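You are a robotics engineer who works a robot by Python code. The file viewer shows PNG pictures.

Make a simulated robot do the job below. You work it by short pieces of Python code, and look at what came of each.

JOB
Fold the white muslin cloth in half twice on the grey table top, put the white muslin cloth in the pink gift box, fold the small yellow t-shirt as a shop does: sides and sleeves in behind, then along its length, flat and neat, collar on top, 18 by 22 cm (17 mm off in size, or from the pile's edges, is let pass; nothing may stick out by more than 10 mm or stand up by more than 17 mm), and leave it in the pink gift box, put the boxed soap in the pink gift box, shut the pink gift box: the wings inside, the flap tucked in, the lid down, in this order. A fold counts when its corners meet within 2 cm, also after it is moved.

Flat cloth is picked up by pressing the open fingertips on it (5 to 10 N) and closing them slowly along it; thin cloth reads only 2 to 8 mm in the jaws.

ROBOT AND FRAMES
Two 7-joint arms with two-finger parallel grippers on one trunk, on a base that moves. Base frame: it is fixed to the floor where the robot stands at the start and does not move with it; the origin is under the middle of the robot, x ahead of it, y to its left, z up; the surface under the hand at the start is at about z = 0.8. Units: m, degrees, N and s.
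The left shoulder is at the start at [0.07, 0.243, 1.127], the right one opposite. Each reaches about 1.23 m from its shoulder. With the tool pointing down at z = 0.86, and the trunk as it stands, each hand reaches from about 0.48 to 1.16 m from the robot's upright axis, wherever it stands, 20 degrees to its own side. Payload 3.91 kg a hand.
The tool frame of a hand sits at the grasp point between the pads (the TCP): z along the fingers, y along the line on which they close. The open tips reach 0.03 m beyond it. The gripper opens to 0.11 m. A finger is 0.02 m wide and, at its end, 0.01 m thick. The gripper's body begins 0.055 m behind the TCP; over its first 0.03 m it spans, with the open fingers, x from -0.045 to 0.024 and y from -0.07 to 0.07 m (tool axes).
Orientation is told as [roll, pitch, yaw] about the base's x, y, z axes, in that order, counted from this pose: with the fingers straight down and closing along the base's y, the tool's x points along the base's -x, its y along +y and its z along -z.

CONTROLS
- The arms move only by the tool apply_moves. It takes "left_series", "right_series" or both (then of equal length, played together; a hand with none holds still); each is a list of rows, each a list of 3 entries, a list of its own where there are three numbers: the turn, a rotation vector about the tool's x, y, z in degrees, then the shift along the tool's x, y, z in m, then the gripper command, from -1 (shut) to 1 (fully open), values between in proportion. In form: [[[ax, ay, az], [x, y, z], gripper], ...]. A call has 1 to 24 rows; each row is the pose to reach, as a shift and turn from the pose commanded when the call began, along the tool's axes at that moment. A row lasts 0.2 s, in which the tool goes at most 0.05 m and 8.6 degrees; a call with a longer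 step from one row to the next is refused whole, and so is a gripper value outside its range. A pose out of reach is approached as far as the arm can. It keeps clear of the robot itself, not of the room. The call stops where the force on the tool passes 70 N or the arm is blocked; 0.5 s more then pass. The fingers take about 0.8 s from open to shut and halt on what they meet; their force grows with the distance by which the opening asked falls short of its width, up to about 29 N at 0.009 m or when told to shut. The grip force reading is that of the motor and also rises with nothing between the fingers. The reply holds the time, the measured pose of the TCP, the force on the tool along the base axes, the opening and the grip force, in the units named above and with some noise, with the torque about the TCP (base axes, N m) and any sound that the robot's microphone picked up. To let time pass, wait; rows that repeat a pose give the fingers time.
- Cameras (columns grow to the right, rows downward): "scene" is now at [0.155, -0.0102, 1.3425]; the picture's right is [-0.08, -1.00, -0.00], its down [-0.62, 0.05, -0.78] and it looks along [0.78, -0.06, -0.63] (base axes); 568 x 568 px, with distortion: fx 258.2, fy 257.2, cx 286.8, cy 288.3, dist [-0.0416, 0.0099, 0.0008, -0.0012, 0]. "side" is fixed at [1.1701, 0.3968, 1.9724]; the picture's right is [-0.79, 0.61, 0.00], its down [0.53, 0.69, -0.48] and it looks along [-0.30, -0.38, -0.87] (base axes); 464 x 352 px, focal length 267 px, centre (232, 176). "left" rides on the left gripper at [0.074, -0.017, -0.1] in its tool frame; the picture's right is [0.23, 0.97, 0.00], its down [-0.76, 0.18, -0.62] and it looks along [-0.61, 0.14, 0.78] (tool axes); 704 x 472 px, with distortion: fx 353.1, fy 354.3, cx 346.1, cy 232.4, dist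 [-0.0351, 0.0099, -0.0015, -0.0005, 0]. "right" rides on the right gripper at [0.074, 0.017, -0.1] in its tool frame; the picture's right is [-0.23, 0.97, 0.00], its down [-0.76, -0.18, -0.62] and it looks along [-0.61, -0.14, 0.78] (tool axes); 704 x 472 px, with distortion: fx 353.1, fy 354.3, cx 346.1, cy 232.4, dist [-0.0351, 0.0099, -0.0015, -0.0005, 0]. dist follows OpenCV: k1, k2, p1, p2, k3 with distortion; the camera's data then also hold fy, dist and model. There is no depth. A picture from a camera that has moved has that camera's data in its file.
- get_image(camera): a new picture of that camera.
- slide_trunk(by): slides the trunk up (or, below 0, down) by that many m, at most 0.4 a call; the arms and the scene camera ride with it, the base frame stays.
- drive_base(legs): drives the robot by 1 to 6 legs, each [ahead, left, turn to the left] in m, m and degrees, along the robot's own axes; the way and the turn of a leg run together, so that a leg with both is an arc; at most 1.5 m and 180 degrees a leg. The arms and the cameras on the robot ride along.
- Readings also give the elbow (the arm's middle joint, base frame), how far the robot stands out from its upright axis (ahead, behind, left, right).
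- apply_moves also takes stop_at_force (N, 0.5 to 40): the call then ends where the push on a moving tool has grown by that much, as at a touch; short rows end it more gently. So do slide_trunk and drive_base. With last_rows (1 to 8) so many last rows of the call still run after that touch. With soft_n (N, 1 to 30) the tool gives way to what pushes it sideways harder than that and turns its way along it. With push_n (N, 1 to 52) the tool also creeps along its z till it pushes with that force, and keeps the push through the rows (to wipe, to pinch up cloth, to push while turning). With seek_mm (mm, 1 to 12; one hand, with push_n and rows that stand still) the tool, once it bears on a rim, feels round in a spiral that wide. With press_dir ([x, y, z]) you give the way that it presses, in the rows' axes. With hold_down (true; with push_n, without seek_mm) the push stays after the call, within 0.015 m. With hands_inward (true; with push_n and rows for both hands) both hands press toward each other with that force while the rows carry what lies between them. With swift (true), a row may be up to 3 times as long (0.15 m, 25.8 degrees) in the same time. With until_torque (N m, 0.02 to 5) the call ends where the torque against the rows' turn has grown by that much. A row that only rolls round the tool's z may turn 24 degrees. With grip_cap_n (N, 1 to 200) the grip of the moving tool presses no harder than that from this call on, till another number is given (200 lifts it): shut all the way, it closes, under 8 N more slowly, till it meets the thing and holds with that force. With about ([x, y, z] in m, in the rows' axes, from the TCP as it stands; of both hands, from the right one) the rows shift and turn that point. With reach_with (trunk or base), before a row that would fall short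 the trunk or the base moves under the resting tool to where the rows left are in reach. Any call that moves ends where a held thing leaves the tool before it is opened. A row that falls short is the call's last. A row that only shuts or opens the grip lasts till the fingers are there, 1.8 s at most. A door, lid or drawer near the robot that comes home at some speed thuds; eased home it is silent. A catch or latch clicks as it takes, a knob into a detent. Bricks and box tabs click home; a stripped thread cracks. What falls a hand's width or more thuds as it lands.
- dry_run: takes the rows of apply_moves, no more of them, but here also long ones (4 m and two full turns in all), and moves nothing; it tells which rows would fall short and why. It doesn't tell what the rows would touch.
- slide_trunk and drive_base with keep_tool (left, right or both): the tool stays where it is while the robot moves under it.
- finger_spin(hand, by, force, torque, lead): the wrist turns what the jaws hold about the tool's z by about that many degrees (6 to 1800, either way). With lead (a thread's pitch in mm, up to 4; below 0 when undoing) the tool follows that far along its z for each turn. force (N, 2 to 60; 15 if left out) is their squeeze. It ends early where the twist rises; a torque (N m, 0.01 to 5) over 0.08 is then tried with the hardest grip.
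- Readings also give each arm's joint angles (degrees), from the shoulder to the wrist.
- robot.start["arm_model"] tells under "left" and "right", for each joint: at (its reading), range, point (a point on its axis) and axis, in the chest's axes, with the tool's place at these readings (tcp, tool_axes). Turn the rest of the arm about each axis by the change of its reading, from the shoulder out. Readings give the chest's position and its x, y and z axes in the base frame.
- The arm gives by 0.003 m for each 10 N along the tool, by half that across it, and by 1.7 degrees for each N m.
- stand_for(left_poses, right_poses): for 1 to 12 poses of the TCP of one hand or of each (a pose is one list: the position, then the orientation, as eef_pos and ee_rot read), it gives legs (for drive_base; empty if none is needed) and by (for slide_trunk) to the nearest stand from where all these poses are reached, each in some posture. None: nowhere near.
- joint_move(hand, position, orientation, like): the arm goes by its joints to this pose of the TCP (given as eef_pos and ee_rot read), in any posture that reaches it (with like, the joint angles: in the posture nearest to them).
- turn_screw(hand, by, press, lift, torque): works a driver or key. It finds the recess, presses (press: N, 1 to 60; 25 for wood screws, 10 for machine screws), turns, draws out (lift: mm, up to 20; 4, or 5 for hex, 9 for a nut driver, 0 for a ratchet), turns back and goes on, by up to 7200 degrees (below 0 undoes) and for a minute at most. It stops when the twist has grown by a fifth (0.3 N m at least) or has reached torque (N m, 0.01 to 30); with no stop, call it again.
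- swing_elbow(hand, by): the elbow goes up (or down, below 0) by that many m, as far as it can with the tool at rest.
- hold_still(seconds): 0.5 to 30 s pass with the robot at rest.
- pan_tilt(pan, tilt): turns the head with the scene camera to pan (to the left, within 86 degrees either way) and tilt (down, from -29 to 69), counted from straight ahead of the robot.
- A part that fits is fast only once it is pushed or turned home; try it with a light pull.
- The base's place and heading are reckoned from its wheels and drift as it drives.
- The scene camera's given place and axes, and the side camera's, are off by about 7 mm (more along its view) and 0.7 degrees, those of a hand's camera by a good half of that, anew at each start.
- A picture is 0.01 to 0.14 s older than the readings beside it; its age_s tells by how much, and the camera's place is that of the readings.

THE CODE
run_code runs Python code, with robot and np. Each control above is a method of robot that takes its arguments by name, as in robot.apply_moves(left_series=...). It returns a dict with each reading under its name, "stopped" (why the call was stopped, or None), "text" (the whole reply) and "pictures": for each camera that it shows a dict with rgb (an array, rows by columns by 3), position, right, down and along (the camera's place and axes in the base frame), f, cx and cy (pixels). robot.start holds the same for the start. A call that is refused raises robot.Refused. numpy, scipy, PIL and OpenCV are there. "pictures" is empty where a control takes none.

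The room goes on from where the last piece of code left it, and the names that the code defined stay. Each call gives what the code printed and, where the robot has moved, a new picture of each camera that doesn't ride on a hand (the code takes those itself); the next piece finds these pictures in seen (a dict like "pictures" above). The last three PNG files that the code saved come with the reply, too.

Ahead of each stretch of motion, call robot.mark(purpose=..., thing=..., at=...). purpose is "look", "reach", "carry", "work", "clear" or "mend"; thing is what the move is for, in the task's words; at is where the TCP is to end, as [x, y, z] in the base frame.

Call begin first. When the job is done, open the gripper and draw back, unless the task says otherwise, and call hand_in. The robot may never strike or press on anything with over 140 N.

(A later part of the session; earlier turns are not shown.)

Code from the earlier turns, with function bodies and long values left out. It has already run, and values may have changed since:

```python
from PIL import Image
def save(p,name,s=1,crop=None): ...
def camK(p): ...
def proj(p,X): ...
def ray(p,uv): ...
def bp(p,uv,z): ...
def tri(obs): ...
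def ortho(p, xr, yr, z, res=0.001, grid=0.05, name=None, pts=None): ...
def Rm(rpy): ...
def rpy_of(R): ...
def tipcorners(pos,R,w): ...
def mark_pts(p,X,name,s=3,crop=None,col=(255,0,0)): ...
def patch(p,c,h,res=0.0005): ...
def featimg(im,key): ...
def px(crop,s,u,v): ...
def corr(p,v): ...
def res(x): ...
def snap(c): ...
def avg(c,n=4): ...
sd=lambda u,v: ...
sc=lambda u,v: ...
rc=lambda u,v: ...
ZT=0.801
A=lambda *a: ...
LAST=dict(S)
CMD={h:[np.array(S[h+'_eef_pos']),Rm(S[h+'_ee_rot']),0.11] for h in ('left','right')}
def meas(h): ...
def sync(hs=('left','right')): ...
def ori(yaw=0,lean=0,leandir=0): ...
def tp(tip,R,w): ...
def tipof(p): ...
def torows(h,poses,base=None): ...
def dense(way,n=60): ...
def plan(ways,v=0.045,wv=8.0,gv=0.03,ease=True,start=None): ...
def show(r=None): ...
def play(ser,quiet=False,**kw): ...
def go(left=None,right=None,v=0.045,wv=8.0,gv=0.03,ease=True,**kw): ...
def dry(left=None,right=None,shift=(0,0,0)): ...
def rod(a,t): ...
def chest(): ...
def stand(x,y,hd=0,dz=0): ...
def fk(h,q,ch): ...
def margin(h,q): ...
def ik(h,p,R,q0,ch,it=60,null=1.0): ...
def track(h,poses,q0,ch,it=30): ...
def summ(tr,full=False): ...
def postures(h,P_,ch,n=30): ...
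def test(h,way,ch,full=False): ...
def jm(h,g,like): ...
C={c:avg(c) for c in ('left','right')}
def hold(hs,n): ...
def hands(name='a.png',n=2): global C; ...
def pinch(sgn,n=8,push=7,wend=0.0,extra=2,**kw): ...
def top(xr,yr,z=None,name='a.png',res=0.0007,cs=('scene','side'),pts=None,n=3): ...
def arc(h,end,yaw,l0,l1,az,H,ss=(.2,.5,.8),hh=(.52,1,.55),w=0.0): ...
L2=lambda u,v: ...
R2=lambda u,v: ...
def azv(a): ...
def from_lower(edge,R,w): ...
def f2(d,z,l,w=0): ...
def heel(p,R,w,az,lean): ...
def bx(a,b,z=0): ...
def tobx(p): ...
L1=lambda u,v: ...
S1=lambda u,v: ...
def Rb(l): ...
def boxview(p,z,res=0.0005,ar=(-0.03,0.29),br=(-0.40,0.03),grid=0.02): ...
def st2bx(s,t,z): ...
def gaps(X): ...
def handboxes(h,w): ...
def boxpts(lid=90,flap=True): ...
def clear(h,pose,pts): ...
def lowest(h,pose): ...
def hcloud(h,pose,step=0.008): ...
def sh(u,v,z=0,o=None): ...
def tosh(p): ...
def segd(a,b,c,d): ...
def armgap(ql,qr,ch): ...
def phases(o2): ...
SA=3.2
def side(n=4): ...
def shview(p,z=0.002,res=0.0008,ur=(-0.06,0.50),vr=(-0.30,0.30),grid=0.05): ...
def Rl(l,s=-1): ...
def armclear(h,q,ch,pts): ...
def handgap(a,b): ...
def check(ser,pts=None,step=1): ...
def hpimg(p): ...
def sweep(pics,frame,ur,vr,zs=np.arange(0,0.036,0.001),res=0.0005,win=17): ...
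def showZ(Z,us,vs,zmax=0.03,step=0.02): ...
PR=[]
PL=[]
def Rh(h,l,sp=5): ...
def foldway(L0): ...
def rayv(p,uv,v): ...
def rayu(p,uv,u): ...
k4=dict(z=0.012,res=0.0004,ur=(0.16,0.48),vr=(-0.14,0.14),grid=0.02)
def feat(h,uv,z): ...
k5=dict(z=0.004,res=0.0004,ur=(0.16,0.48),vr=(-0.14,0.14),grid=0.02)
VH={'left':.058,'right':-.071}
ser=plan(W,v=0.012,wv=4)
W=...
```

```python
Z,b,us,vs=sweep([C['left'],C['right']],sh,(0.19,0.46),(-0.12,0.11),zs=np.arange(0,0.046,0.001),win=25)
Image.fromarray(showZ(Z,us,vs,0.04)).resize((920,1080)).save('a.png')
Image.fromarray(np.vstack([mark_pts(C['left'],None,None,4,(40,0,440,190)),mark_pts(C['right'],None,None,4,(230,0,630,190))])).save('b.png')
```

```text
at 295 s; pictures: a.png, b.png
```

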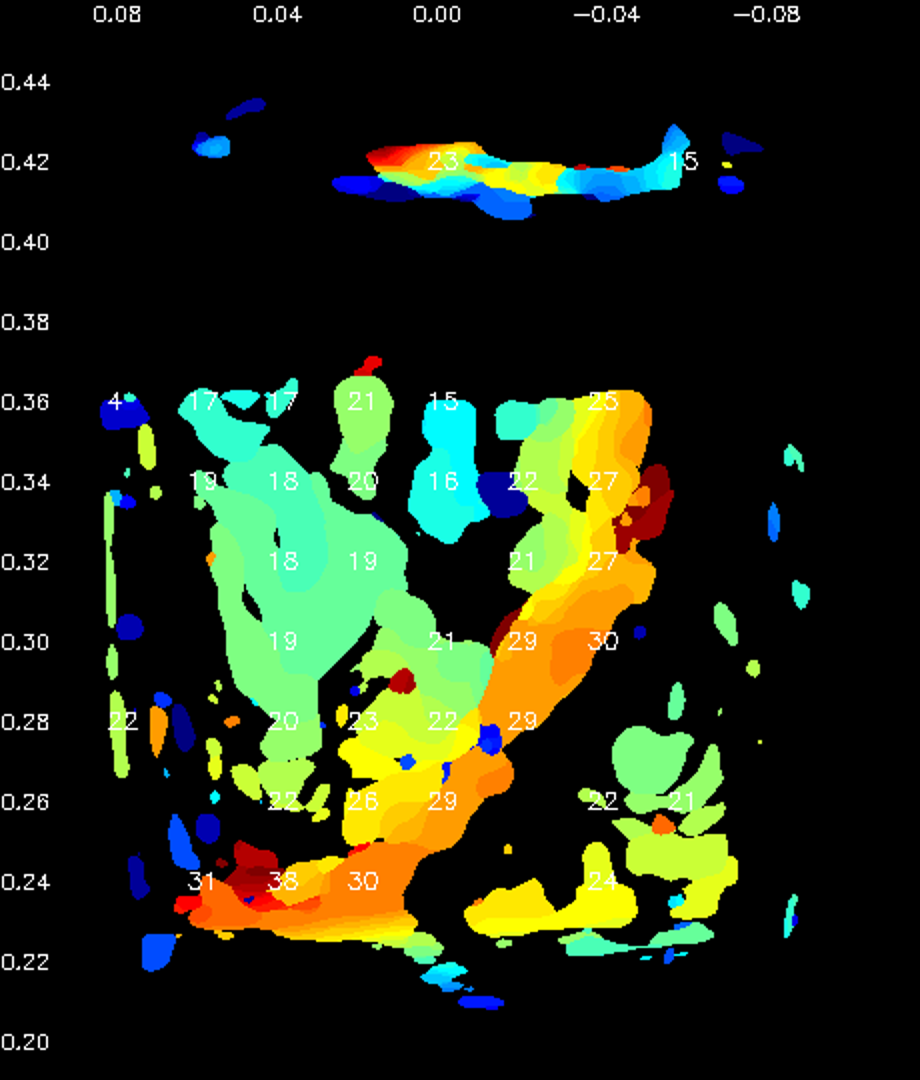

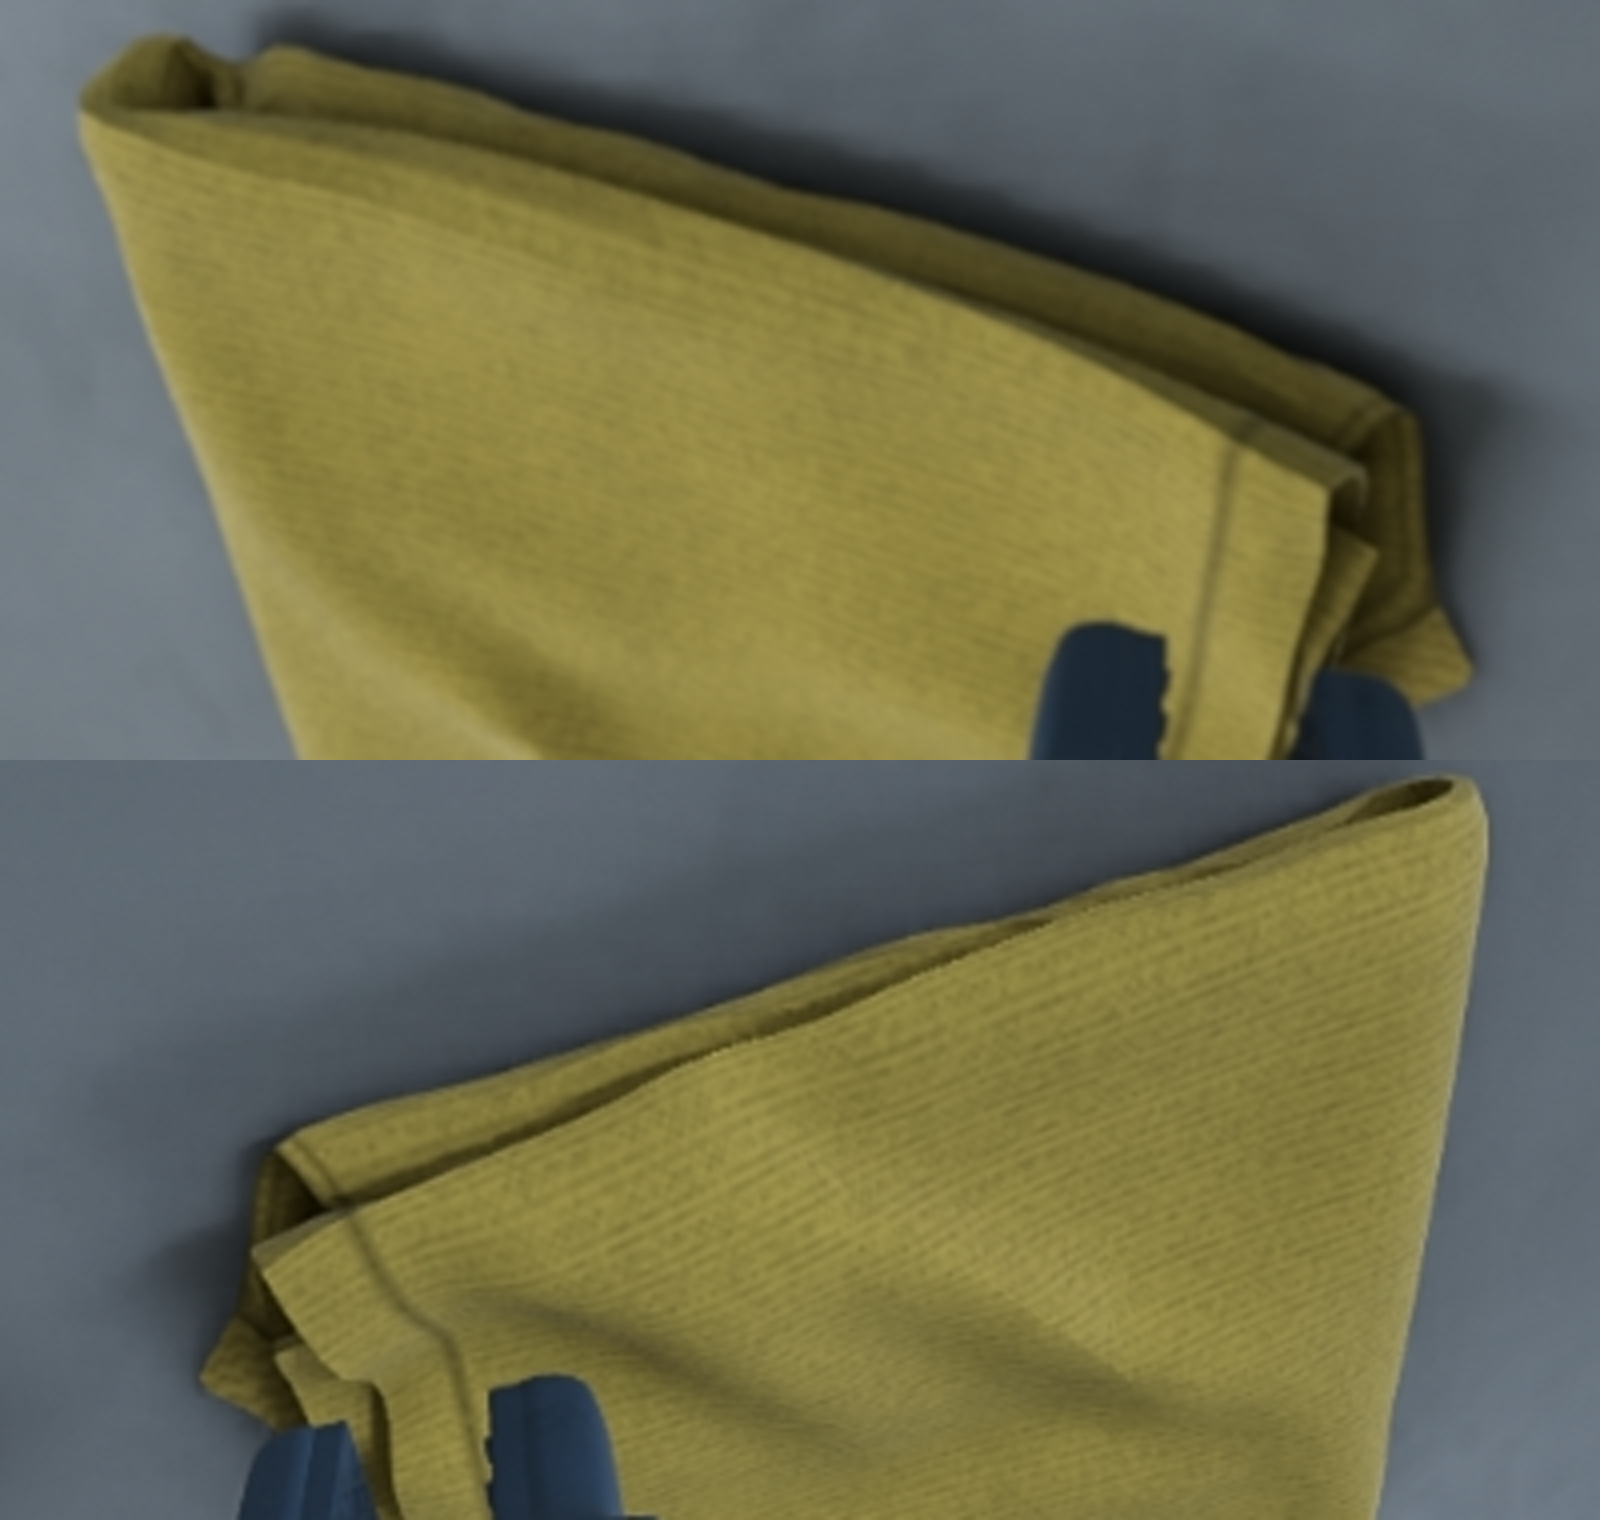

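```python
VH={'left':.066,'right':-.078}
W={h:[tp(sh(.425,v,.05),Rh(h,-8,0),0.036)] for h,v in VH.items()}
ser=plan(W,v=0.02,wv=5);print(dry(ser['left'],ser['right']))
robot.mark(purpose='reach',thing='small yellow t-shirt',at=[float(v) for v in sh(.425,.066,.035)])
PL=[C['left']];PR=[C['right']]
play(ser);sync()
hands('a.png',8);PL.append(C['left']);PR.append(C['right'])
Image.fromarray(np.hstack([mark_pts(C['left'],None,None,4,(250,40,490,280)),mark_pts(C['right'],None,None,4,(200,40,440,280))])).save('b.png')
Image.fromarray(np.vstack([np.hstack([shview(C['left'],z=z,res=0.0002,ur=(0.37,0.46),vr=(0.0,0.11),grid=0.01),shview(C['right'],z=z,res=0.0002,ur=(0.37,0.46),vr=(-0.12,-0.01),grid=0.01)]) for z in (0.002,0.02)])).save('c.png')
```

```text
Traceback (most recent call last):
  File "code143", line 3, in <module>
    W={h:[tp(sh(.425,v,.05),Rh(h,-8,0),0.036)] for h,v in VH.items()}
          ~~^^^^^^^^^^^^^^^^^^^^^^^^^^^^^^^^^
  File "code7", line 15, in tp
    def tp(tip,R,w): return (np.array(tip,float)-R[:,2]*0.03,R,w)
                                                 ~^^^^^
TypeError: 'NoneType' object is not subscriptable
at 295 s; pictures: none, as the robot has not moved
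```

```python
_Rh=Rh
def Rh(h,l,sp=5):
    return ori(SA-90*(1 if h=='left' else -1),l,SA+180) if sp==0 else _Rh(h,l,sp)
VH={'left':.066,'right':-.078}
W={h:[tp(sh(.425,v,.05),Rh(h,-8,0),0.036)] for h,v in VH.items()}
ser=plan(W,v=0.02,wv=5);d_=dry(ser['left'],ser['right']);print(d_)
robot.mark(purpose='reach',thing='small yellow t-shirt',at=[float(v) for v in sh(.425,.066,.035)])
PL=[C['left']];PR=[C['right']]
if 'every row' in d_:
    play(ser);sync()
    hands('a.png',8);PL.append(C['left']);PR.append(C['right'])
    Image.fromarray(np.hstack([mark_pts(C['left'],None,None,4,(250,40,490,280)),mark_pts(C['right'],None,None,4,(200,40,440,280))])).save('b.png')
    Image.fromarray(np.vstack([np.hstack([shview(C['left'],z=z,res=0.0002,ur=(0.37,0.46),vr=(0.0,0.11),grid=0.01),shview(C['right'],z=z,res=0.0002,ur=(0.37,0.46),vr=(-0.12,-0.01),grid=0.01)]) for z in (0.002,0.02)])).save('c.png')
```

```text
every row is in reach
t 297.1 stopped None
left tip [ 0.9928 -0.0031  0.8503] rot [-8.0, -0.2, -86.6] err [ 0.5 -0.1 -0.7] F [0.4, -0.1, 0.6] w 0.036 gf 0.0 q [69.2, 24.7, -90.3, 69.0, 81.1, -79.5, -41.3]
right tip [ 1.0017 -0.1469  0.8506] rot [7.8, -0.1, 93.5] err [ 1.3 -0.3 -0.4] F [0.0, -0.4, -0.1] w 0.036 gf 0.0 q [73.5, 17.1, -98.1, 63.8, 86.3, -76.6, -46.0]
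left joints allow a turn about the tool's z of: [130.0, -220.0] | right joints allow a turn about the tool's z of: [220.0, -120.0]
at 297 s; pictures: scene, side, a.png, b.png, c.png
```

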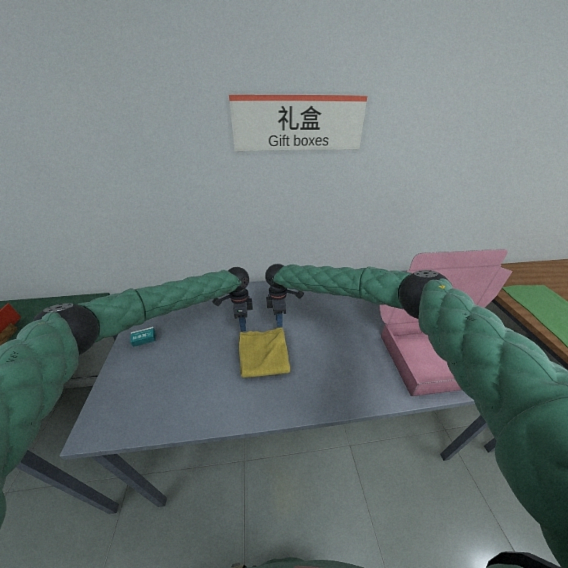

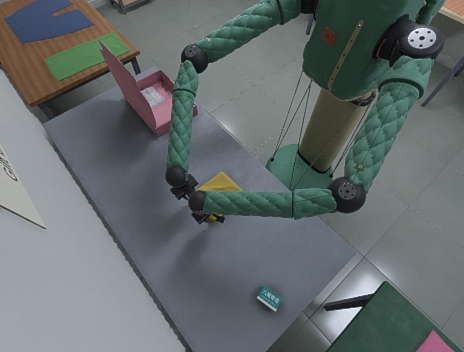

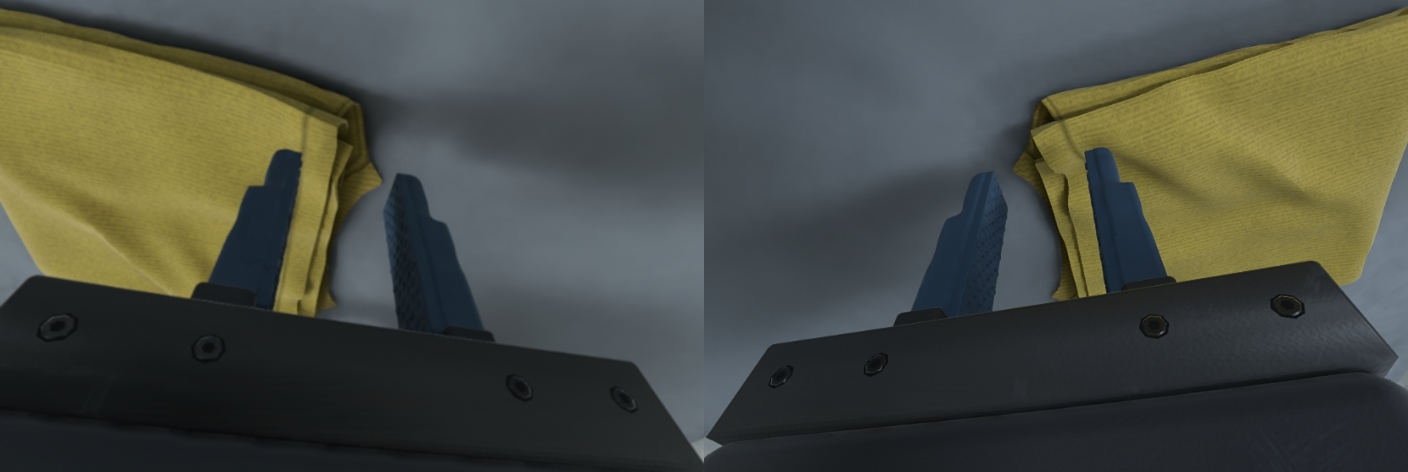

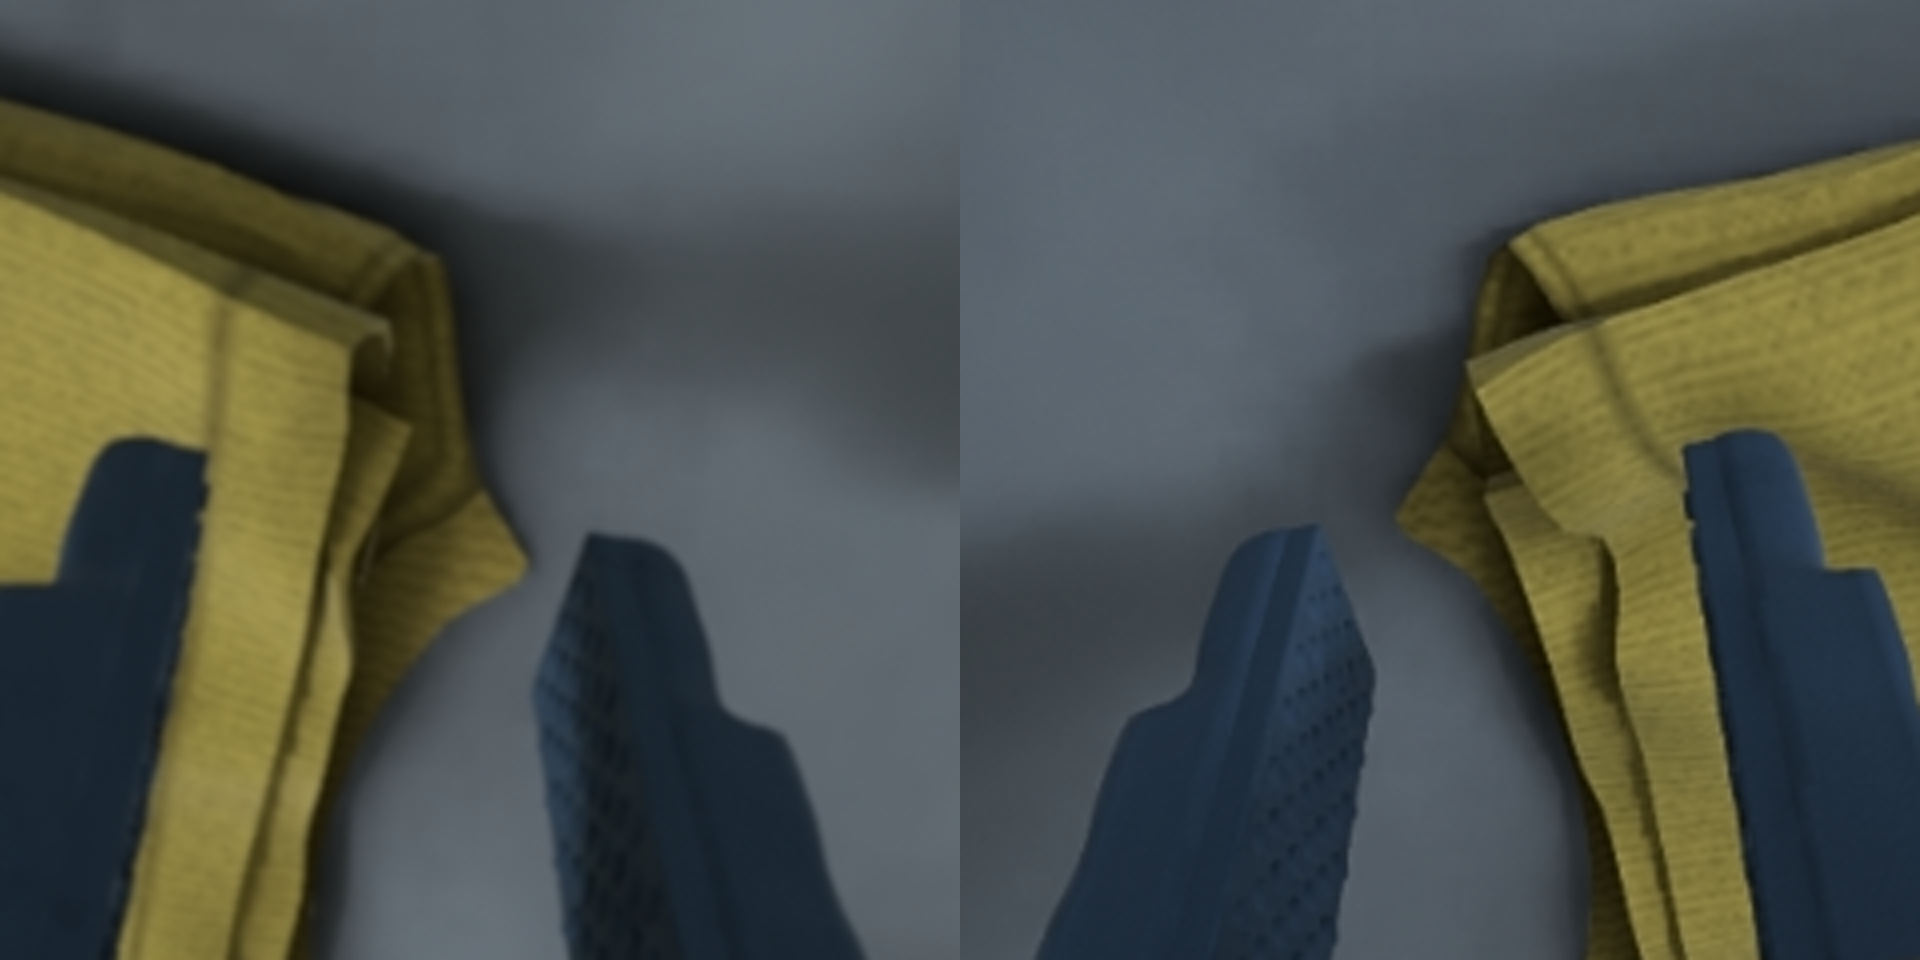

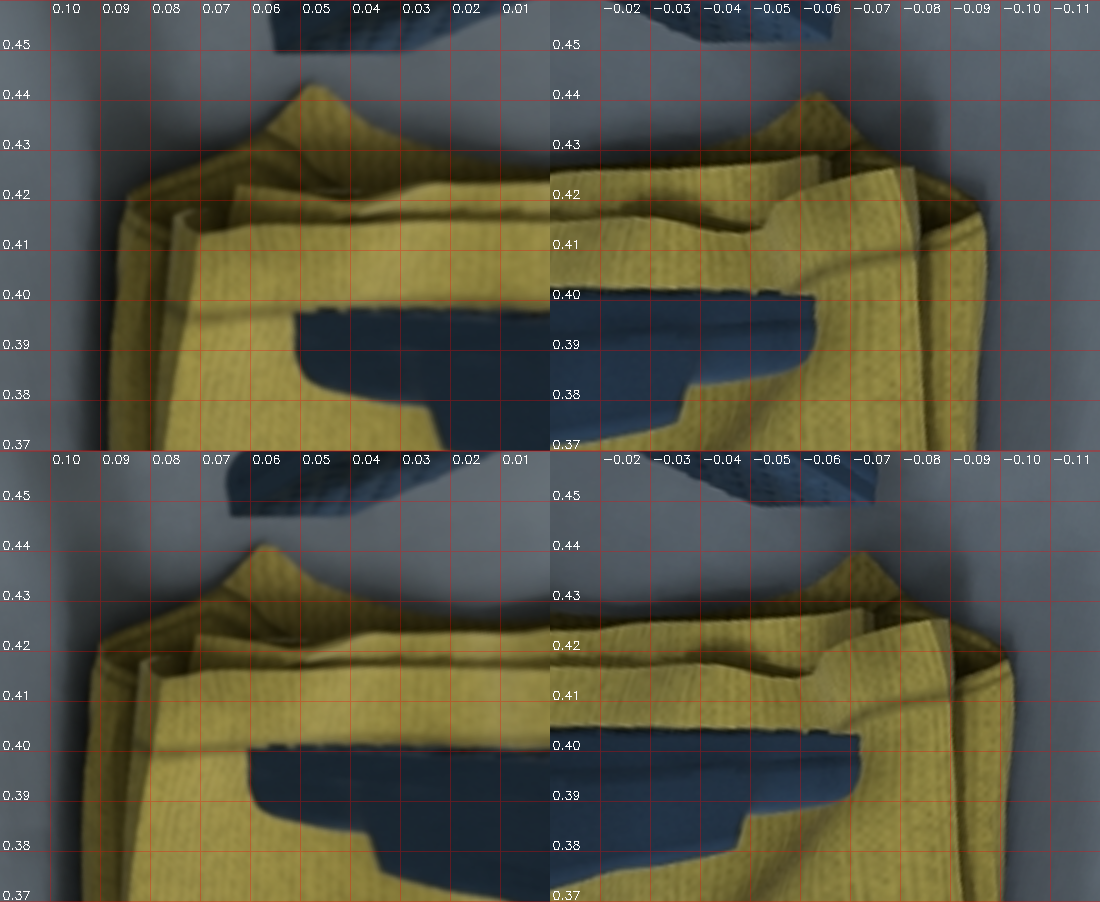

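```python
VH={'left':.069,'right':-.080};UI={'left':.401,'right':.403};W0=0.035
def from_inner(h,pt,l,w):
    R=Rh(h,l,0);y=R[:,1] if R[:,1]@azv(SA)>0 else -R[:,1]
    return tp(pt+y*w/2,R,w)
def inner_of(h):
    p,R=meas(h);y=R[:,1] if R[:,1]@azv(SA)>0 else -R[:,1]
    return p+R[:,2]*.03-y*LAST[h+'_grip_width']/2
go(left=[from_inner('left',sh(UI['left'],VH['left'],.011),-7,W0)],right=[from_inner('right',sh(UI['right'],VH['right'],.011),-7,W0)],v=0.014,quiet=True)
r=play(hold(['left','right'],6),push_n=4);sync()
for h in VH: print(h,tosh(inner_of(h)).round(4),inner_of(h)[2].round(4))
hands('a.png',3)
Image.fromarray(np.hstack([mark_pts(C['left'],None,None,4,(250,40,490,280)),mark_pts(C['right'],None,None,4,(200,40,440,280))])).save('b.png')
```

```text
t 300.2 stopped None
left tip [ 9.855e-01 -1.000e-04  8.059e-01] rot [-6.9, -0.1, -86.6] err [-0.1  0.2 -3.9] F [0.8, -0.2, 2.7] w 0.036 gf 0.0 q [67.1, 24.1, -91.8, 67.4, 79.4, -76.1, -41.6]
right tip [ 0.9953 -0.1483  0.8057] rot [7.1, 0.1, 93.0] err [-0.5  0.6 -4.1] F [0.3, -1.0, 2.5] w 0.036 gf 0.2 q [70.7, 16.3, -98.3, 61.6, 84.2, -74.0, -46.1]
left joints allow a turn about the tool's z of: [120.0, -220.0] | right joints allow a turn about the tool's z of: [220.0, -120.0]
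left [0.4005 0.0691 0.0071] 0.8081
right [ 0.402  -0.0794  0.007 ] 0.808
at 302 s; pictures: scene, side, a.png, b.png
```

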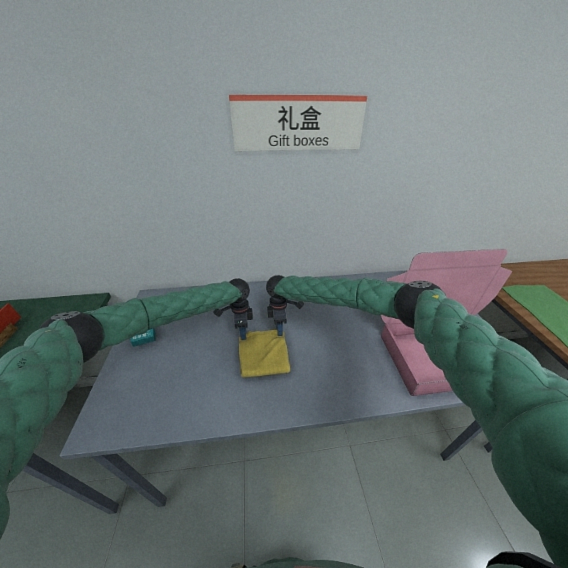

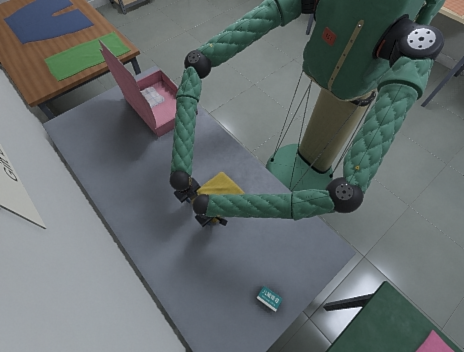

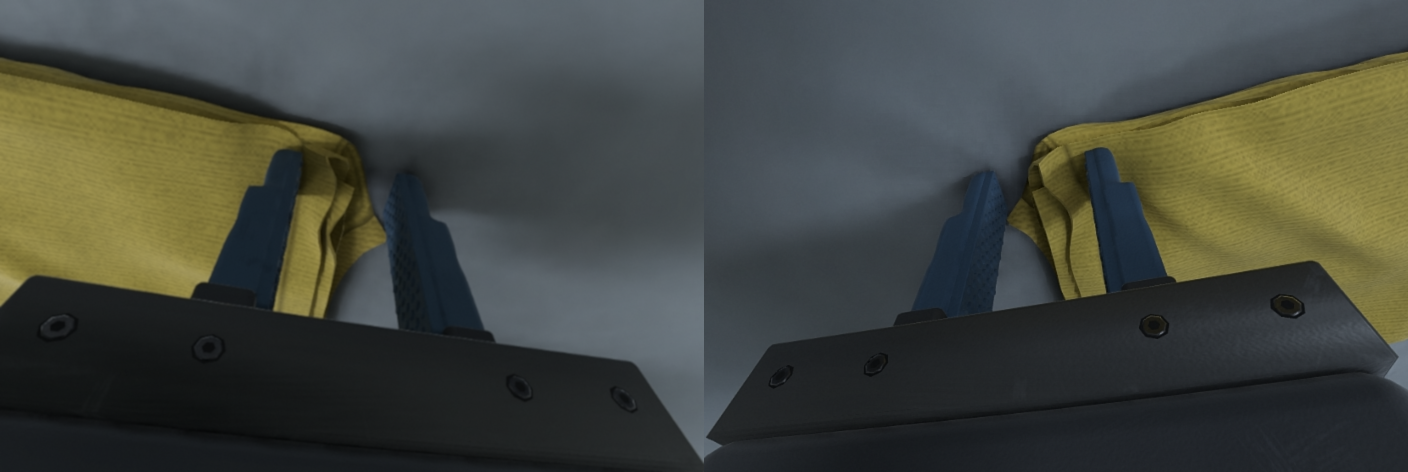

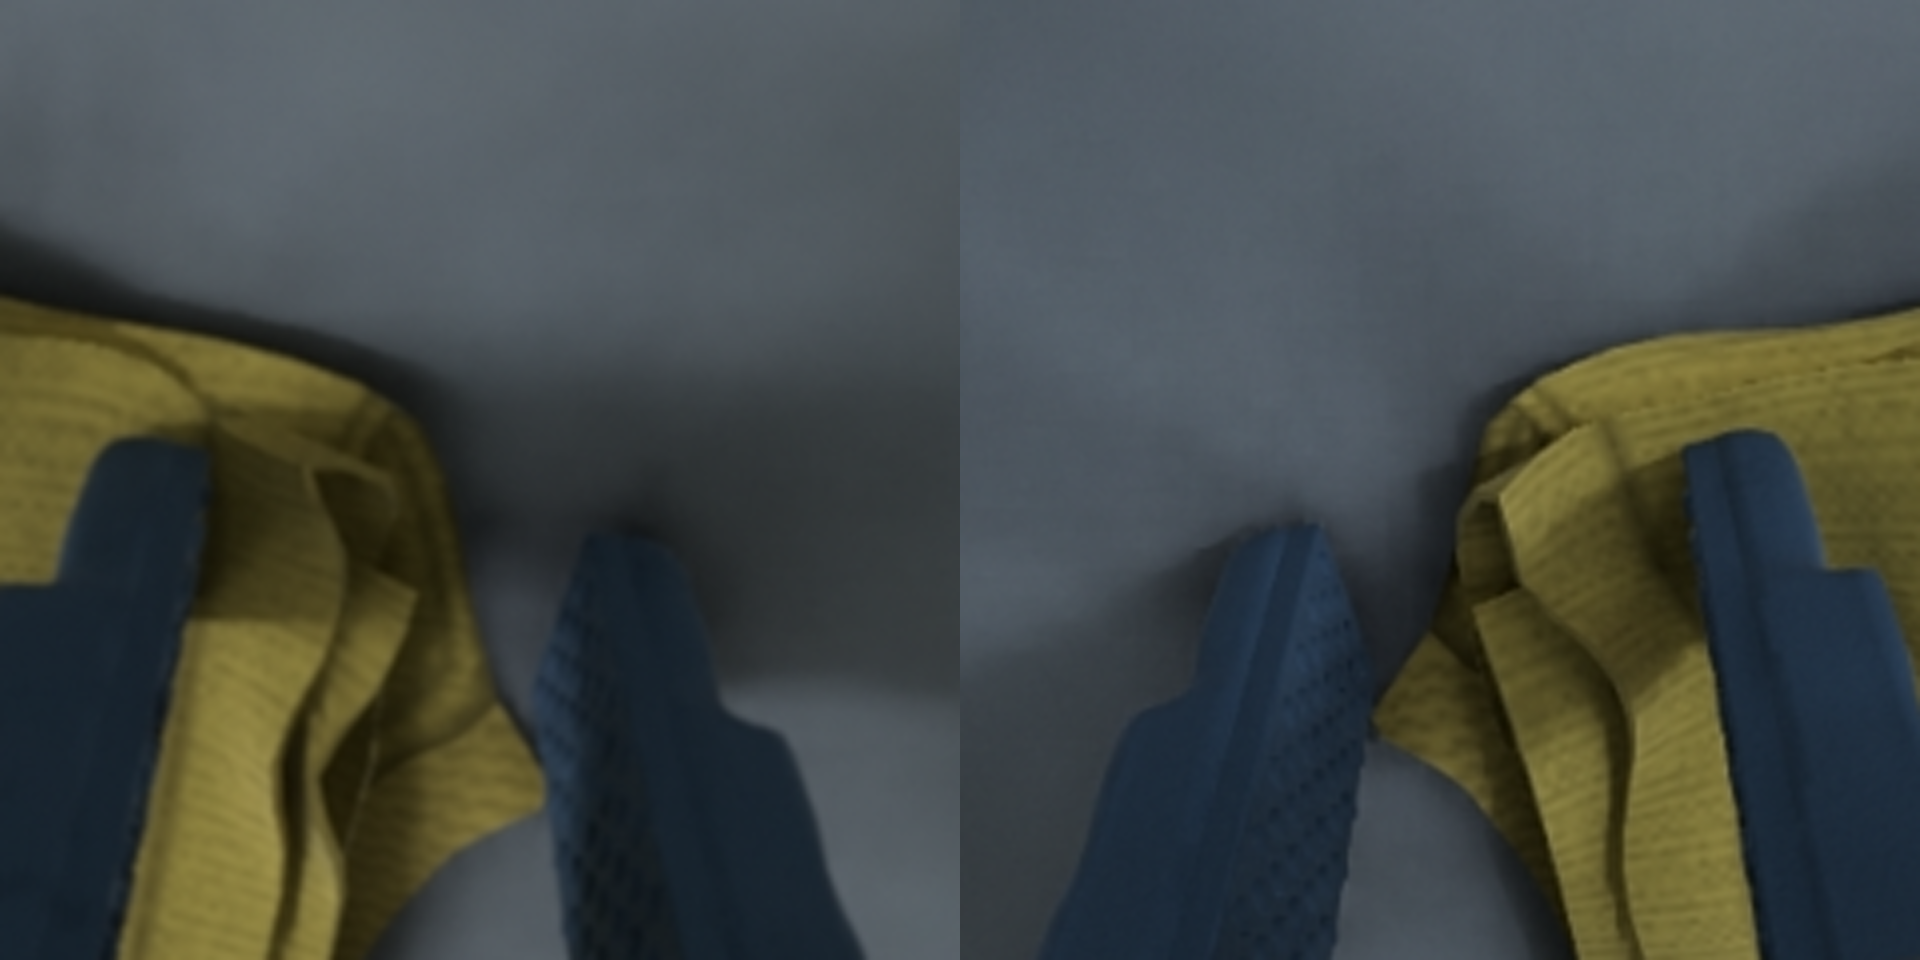

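```python
from scipy.optimize import brentq
def th(w,d=0.0066): return brentq(lambda t:(w+0.003)*np.sin(np.radians(t))+0.007*(1-np.cos(np.radians(t)))-d,0,80)
IN={h:inner_of(h) for h in VH}
ws=(0.036,0.033,0.0295,0.026,0.0225,0.019,0.019)
print([round(th(w),1) for w in ws])
ser={h:[from_inner(h,IN[h],-th(w),w) for w in ws] for h in VH}
r=play(ser,push_n=6);sync()
for h in VH: print(h,tosh(inner_of(h)).round(4),inner_of(h)[2].round(4))
hands('a.png',3)
Image.fromarray(np.hstack([mark_pts(C['left'],None,None,5,(250,70,440,280)),mark_pts(C['right'],None,None,5,(250,70,440,280))])).save('b.png')
```

```text
[9.6, 10.4, 11.5, 12.8, 14.5, 16.7, 16.7]
t 303.9 stopped None
left tip [ 9.775e-01 -8.000e-04  8.057e-01] rot [-16.2, 0.2, -86.8] err [ 0.6 -0.3  0.4] F [2.8, 0.4, 5.5] w 0.0192 gf 1.8 q [66.6, 21.3, -90.3, 60.9, 85.6, -83.2, -46.7]
right tip [ 0.9864 -0.148   0.8062] rot [16.9, -0.1, 93.1] err [-0.   0.7  0.9] F [-0.2, -0.3, 6.3] w 0.0188 gf 0.0 q [69.6, 13.1, -96.4, 54.1, 90.3, -82.2, -52.0]
left joints allow a turn about the tool's z of: [120.0, -220.0] | right joints allow a turn about the tool's z of: [220.0, -110.0]
left [0.4011 0.0689 0.0074] 0.8084
right [ 0.402  -0.0786  0.0079] 0.8089
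at 306 s; pictures: scene, side, a.png, b.png
```

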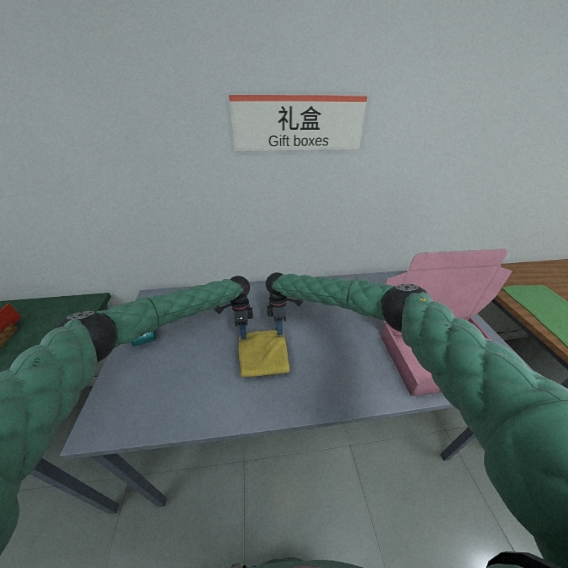

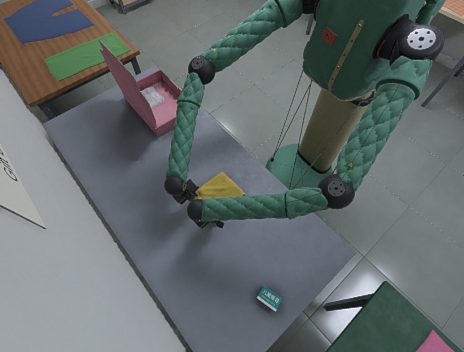

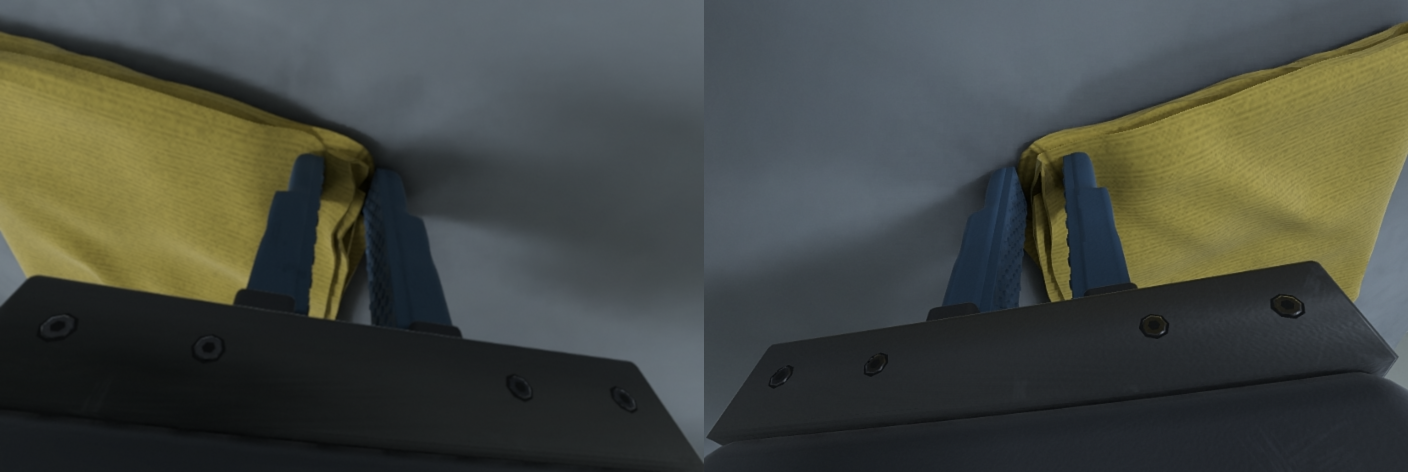

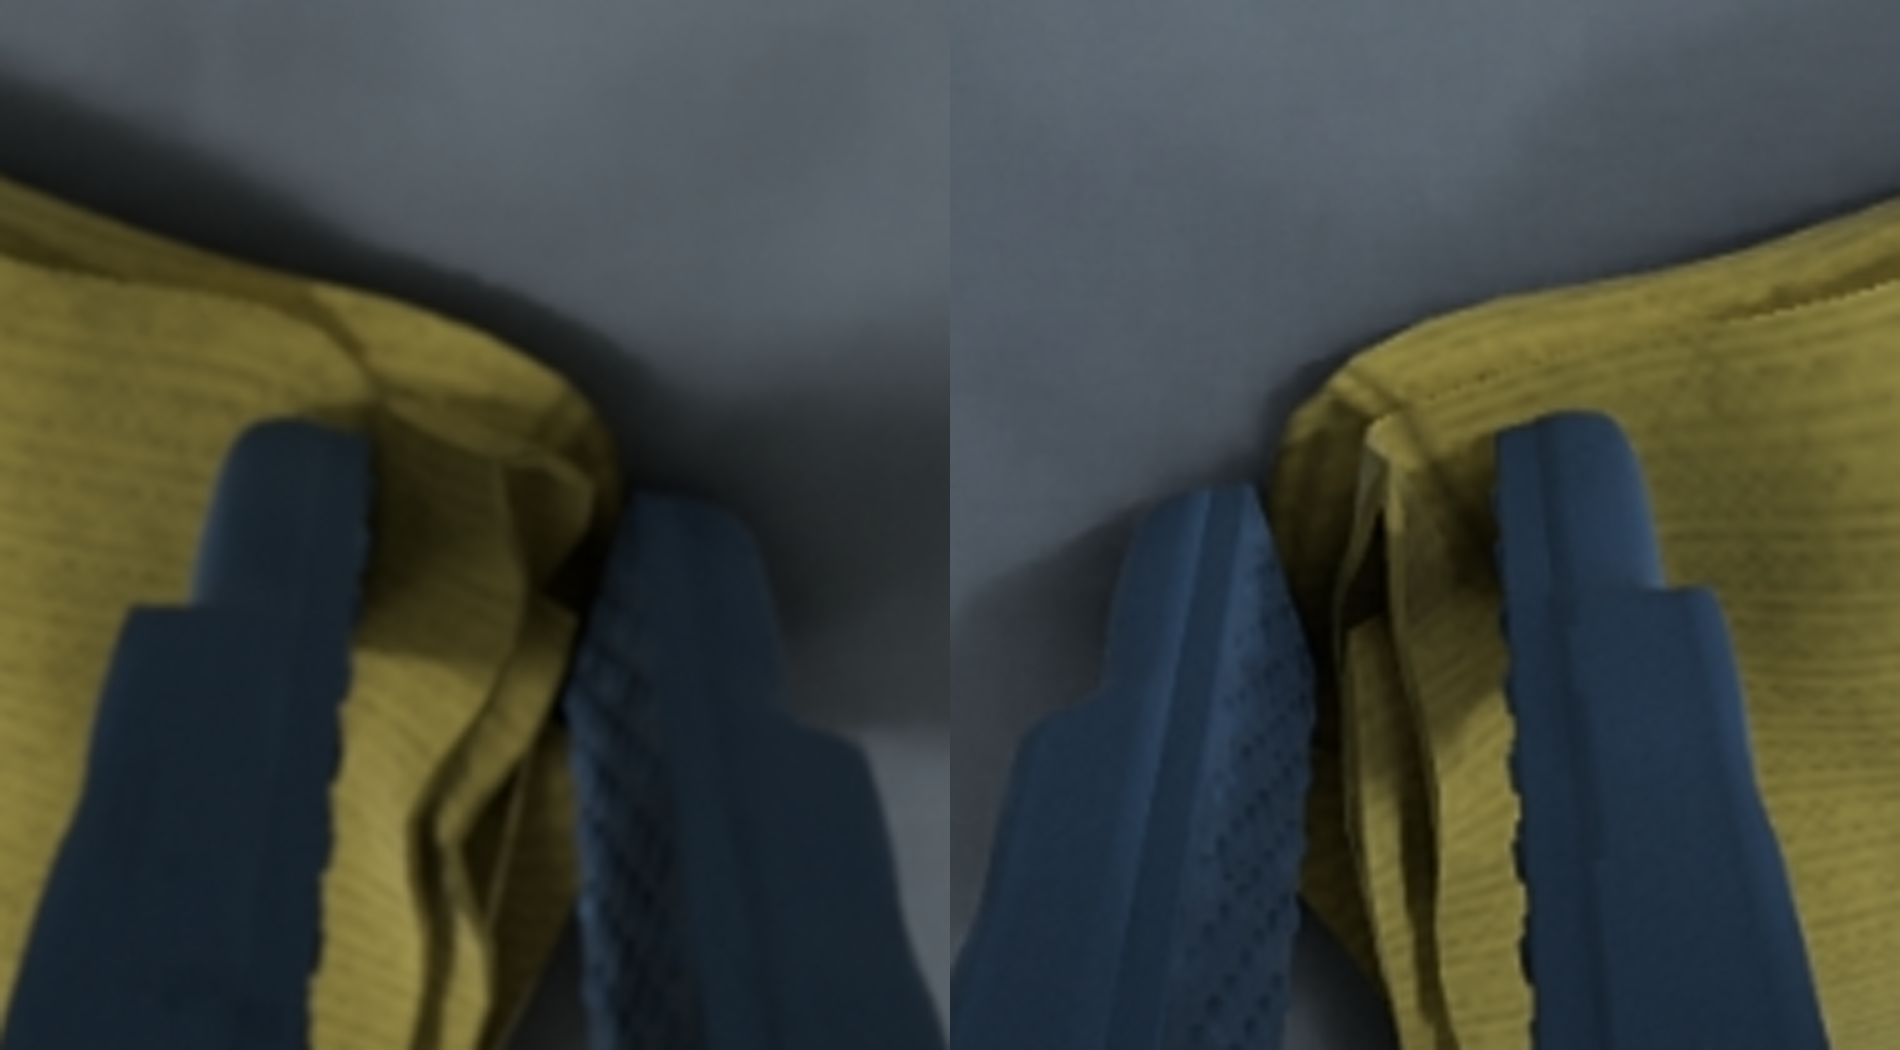

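```python
hands('a.png',8)
Image.fromarray(np.vstack([np.hstack([shview(pl,z=0.003,res=0.00025,ur=(0.36,0.46),vr=(-0.01,0.11),grid=0.01),shview(pr,z=0.003,res=0.00025,ur=(0.36,0.46),vr=(-0.12,0.0),grid=0.01)]) for pl,pr in ((PL[-1],PR[-1]),(C['left'],C['right']))])).resize((1440,1200)).save('a.png')
print(LAST['left_moment'],LAST['right_moment'])
```

```text
[-0.01, -0.07, 0.02] [0.12, 0.02, -0.01]
at 313 s; pictures: a.png
```

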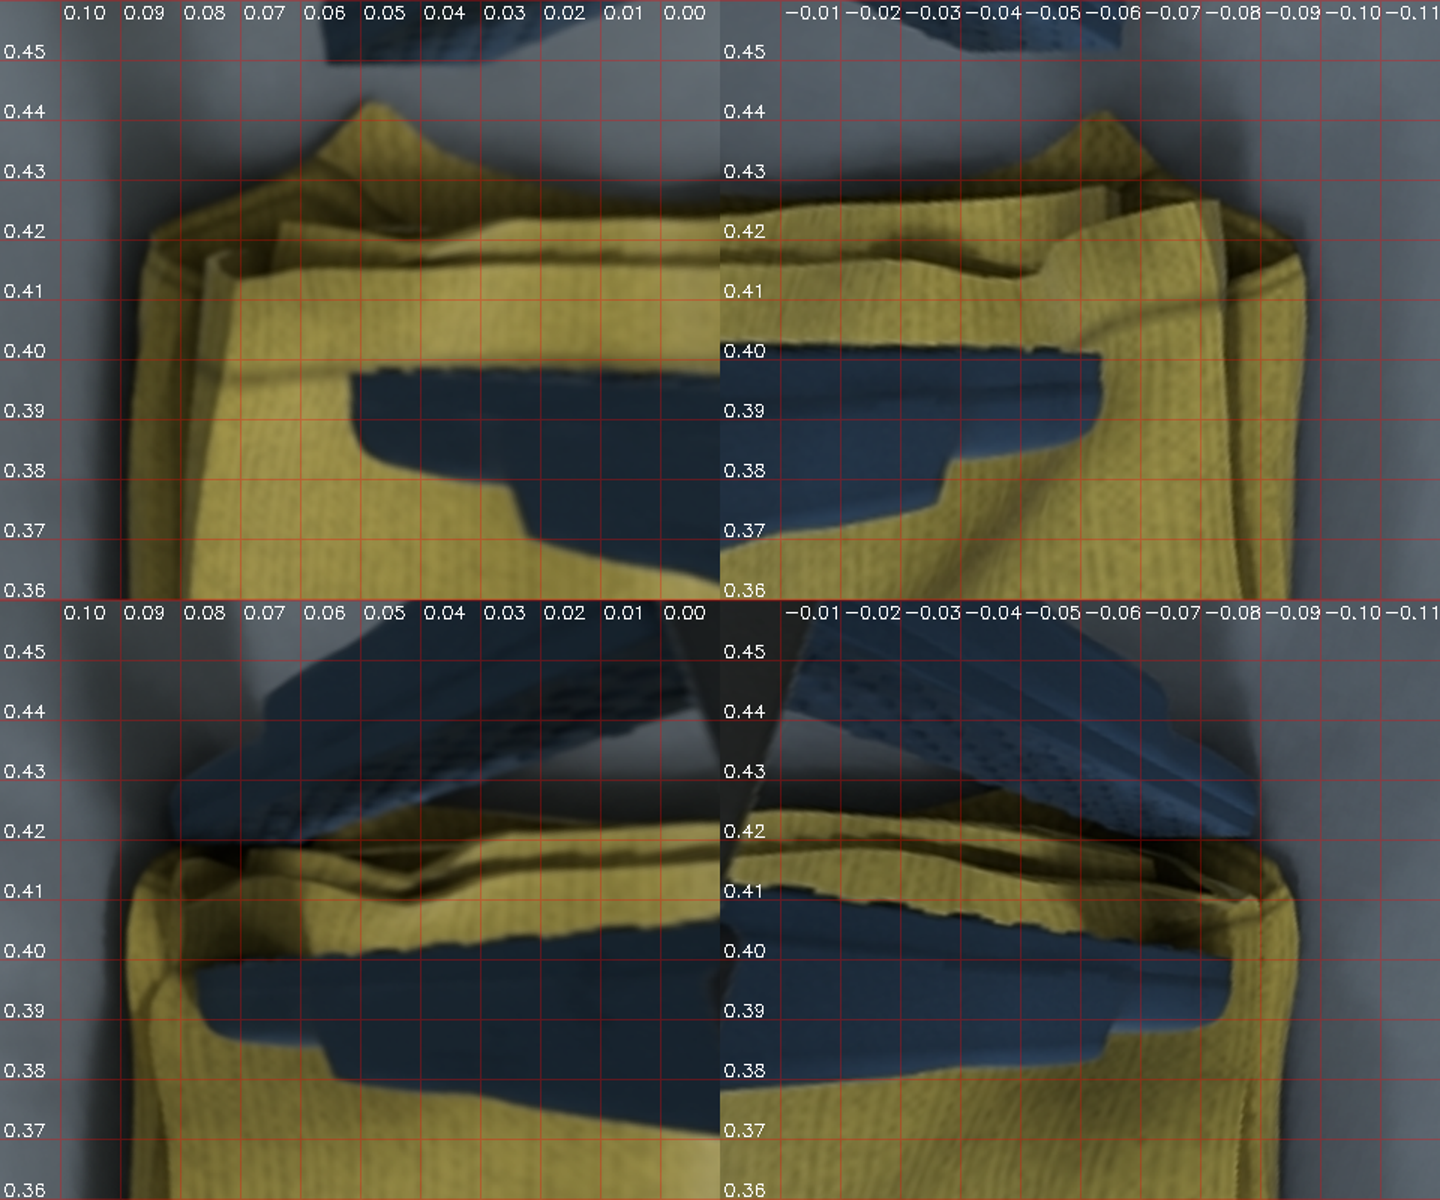

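```python
ser={h:[from_inner(h,IN[h]+A(0,0,0.0002),-l,max(w,0.007))[:2]+(w,) for w,l in ((0.0155,18),(0.012,20),(0.008,21.5),(0.003,22),(0,22),(0,22),(0,22))] for h in VH}
r=play(ser,push_n=6,grip_cap_n=16);sync()
La=avg('left',2);Ra=avg('right',2)
robot.mark(purpose='carry',thing='small yellow t-shirt',at=[float(v) for v in bx(0.06,-0.035,0.855)])
MO={h:tosh(tipof(CMD[h])) for h in VH};print(MO)
W={h:[tp(sh(MO[h][0]-0.008,MO[h][1],0.045),Rh(h,-24,0),0)] for h in VH}
go(left=W['left'],right=W['right'],v=0.014);sync()
hands('a.png',3)
Image.fromarray(np.vstack([np.hstack([mark_pts(q,None,None,4,(240,70,460,230)) for q in qs]) for qs in ((La,Ra),(C['left'],C['right']))])).save('b.png')
```

```text
t 314.7 stopped None
left tip [ 9.694e-01 -6.000e-04  8.059e-01] rot [-22.4, -0.1, -86.7] err [-1.3  0.4 -1.2] F [0.5, -0.8, 5.6] w 0.0034 gf 17.9 q [66.0, 19.7, -89.2, 56.9, 89.3, -88.0, -49.5]
right tip [ 0.9803 -0.1492  0.8055] rot [21.9, 0.0, 93.1] err [-0.4 -0.1 -1.4] F [0.1, 0.8, 7.6] w 0.0036 gf 18.5 q [69.0, 11.4, -95.6, 50.1, 92.7, -86.7, -54.6]
left joints allow a turn about the tool's z of: [120.0, -220.0] | right joints allow a turn about the tool's z of: [230.0, -110.0]
{'left': array([0.40221933, 0.06951652, 0.00486366]), 'right': array([ 0.40484438, -0.07946102,  0.00446491])}
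t 315.9 stopped None
left tip [ 9.618e-01 -8.000e-04  8.445e-01] rot [-23.9, 0.0, -87.0] err [ 0.3  0.2 -1.5] F [-0.2, -0.3, -0.3] w 0.0032 gf 17.4 q [67.4, 21.6, -87.9, 61.4, 90.3, -91.5, -47.2]
right tip [ 0.9721 -0.1503  0.844 ] rot [23.7, -0.2, 93.2] err [-0.4 -0.7 -1.9] F [0.1, -0.5, 0.1] w 0.0036 gf 17.7 q [70.5, 13.7, -94.0, 55.0, 93.6, -90.1, -52.0]
left joints allow a turn about the tool's z of: [120.0, -220.0] | right joints allow a turn about the tool's z of: [230.0, -110.0]
at 316 s; pictures: scene, side, a.png, b.png
```

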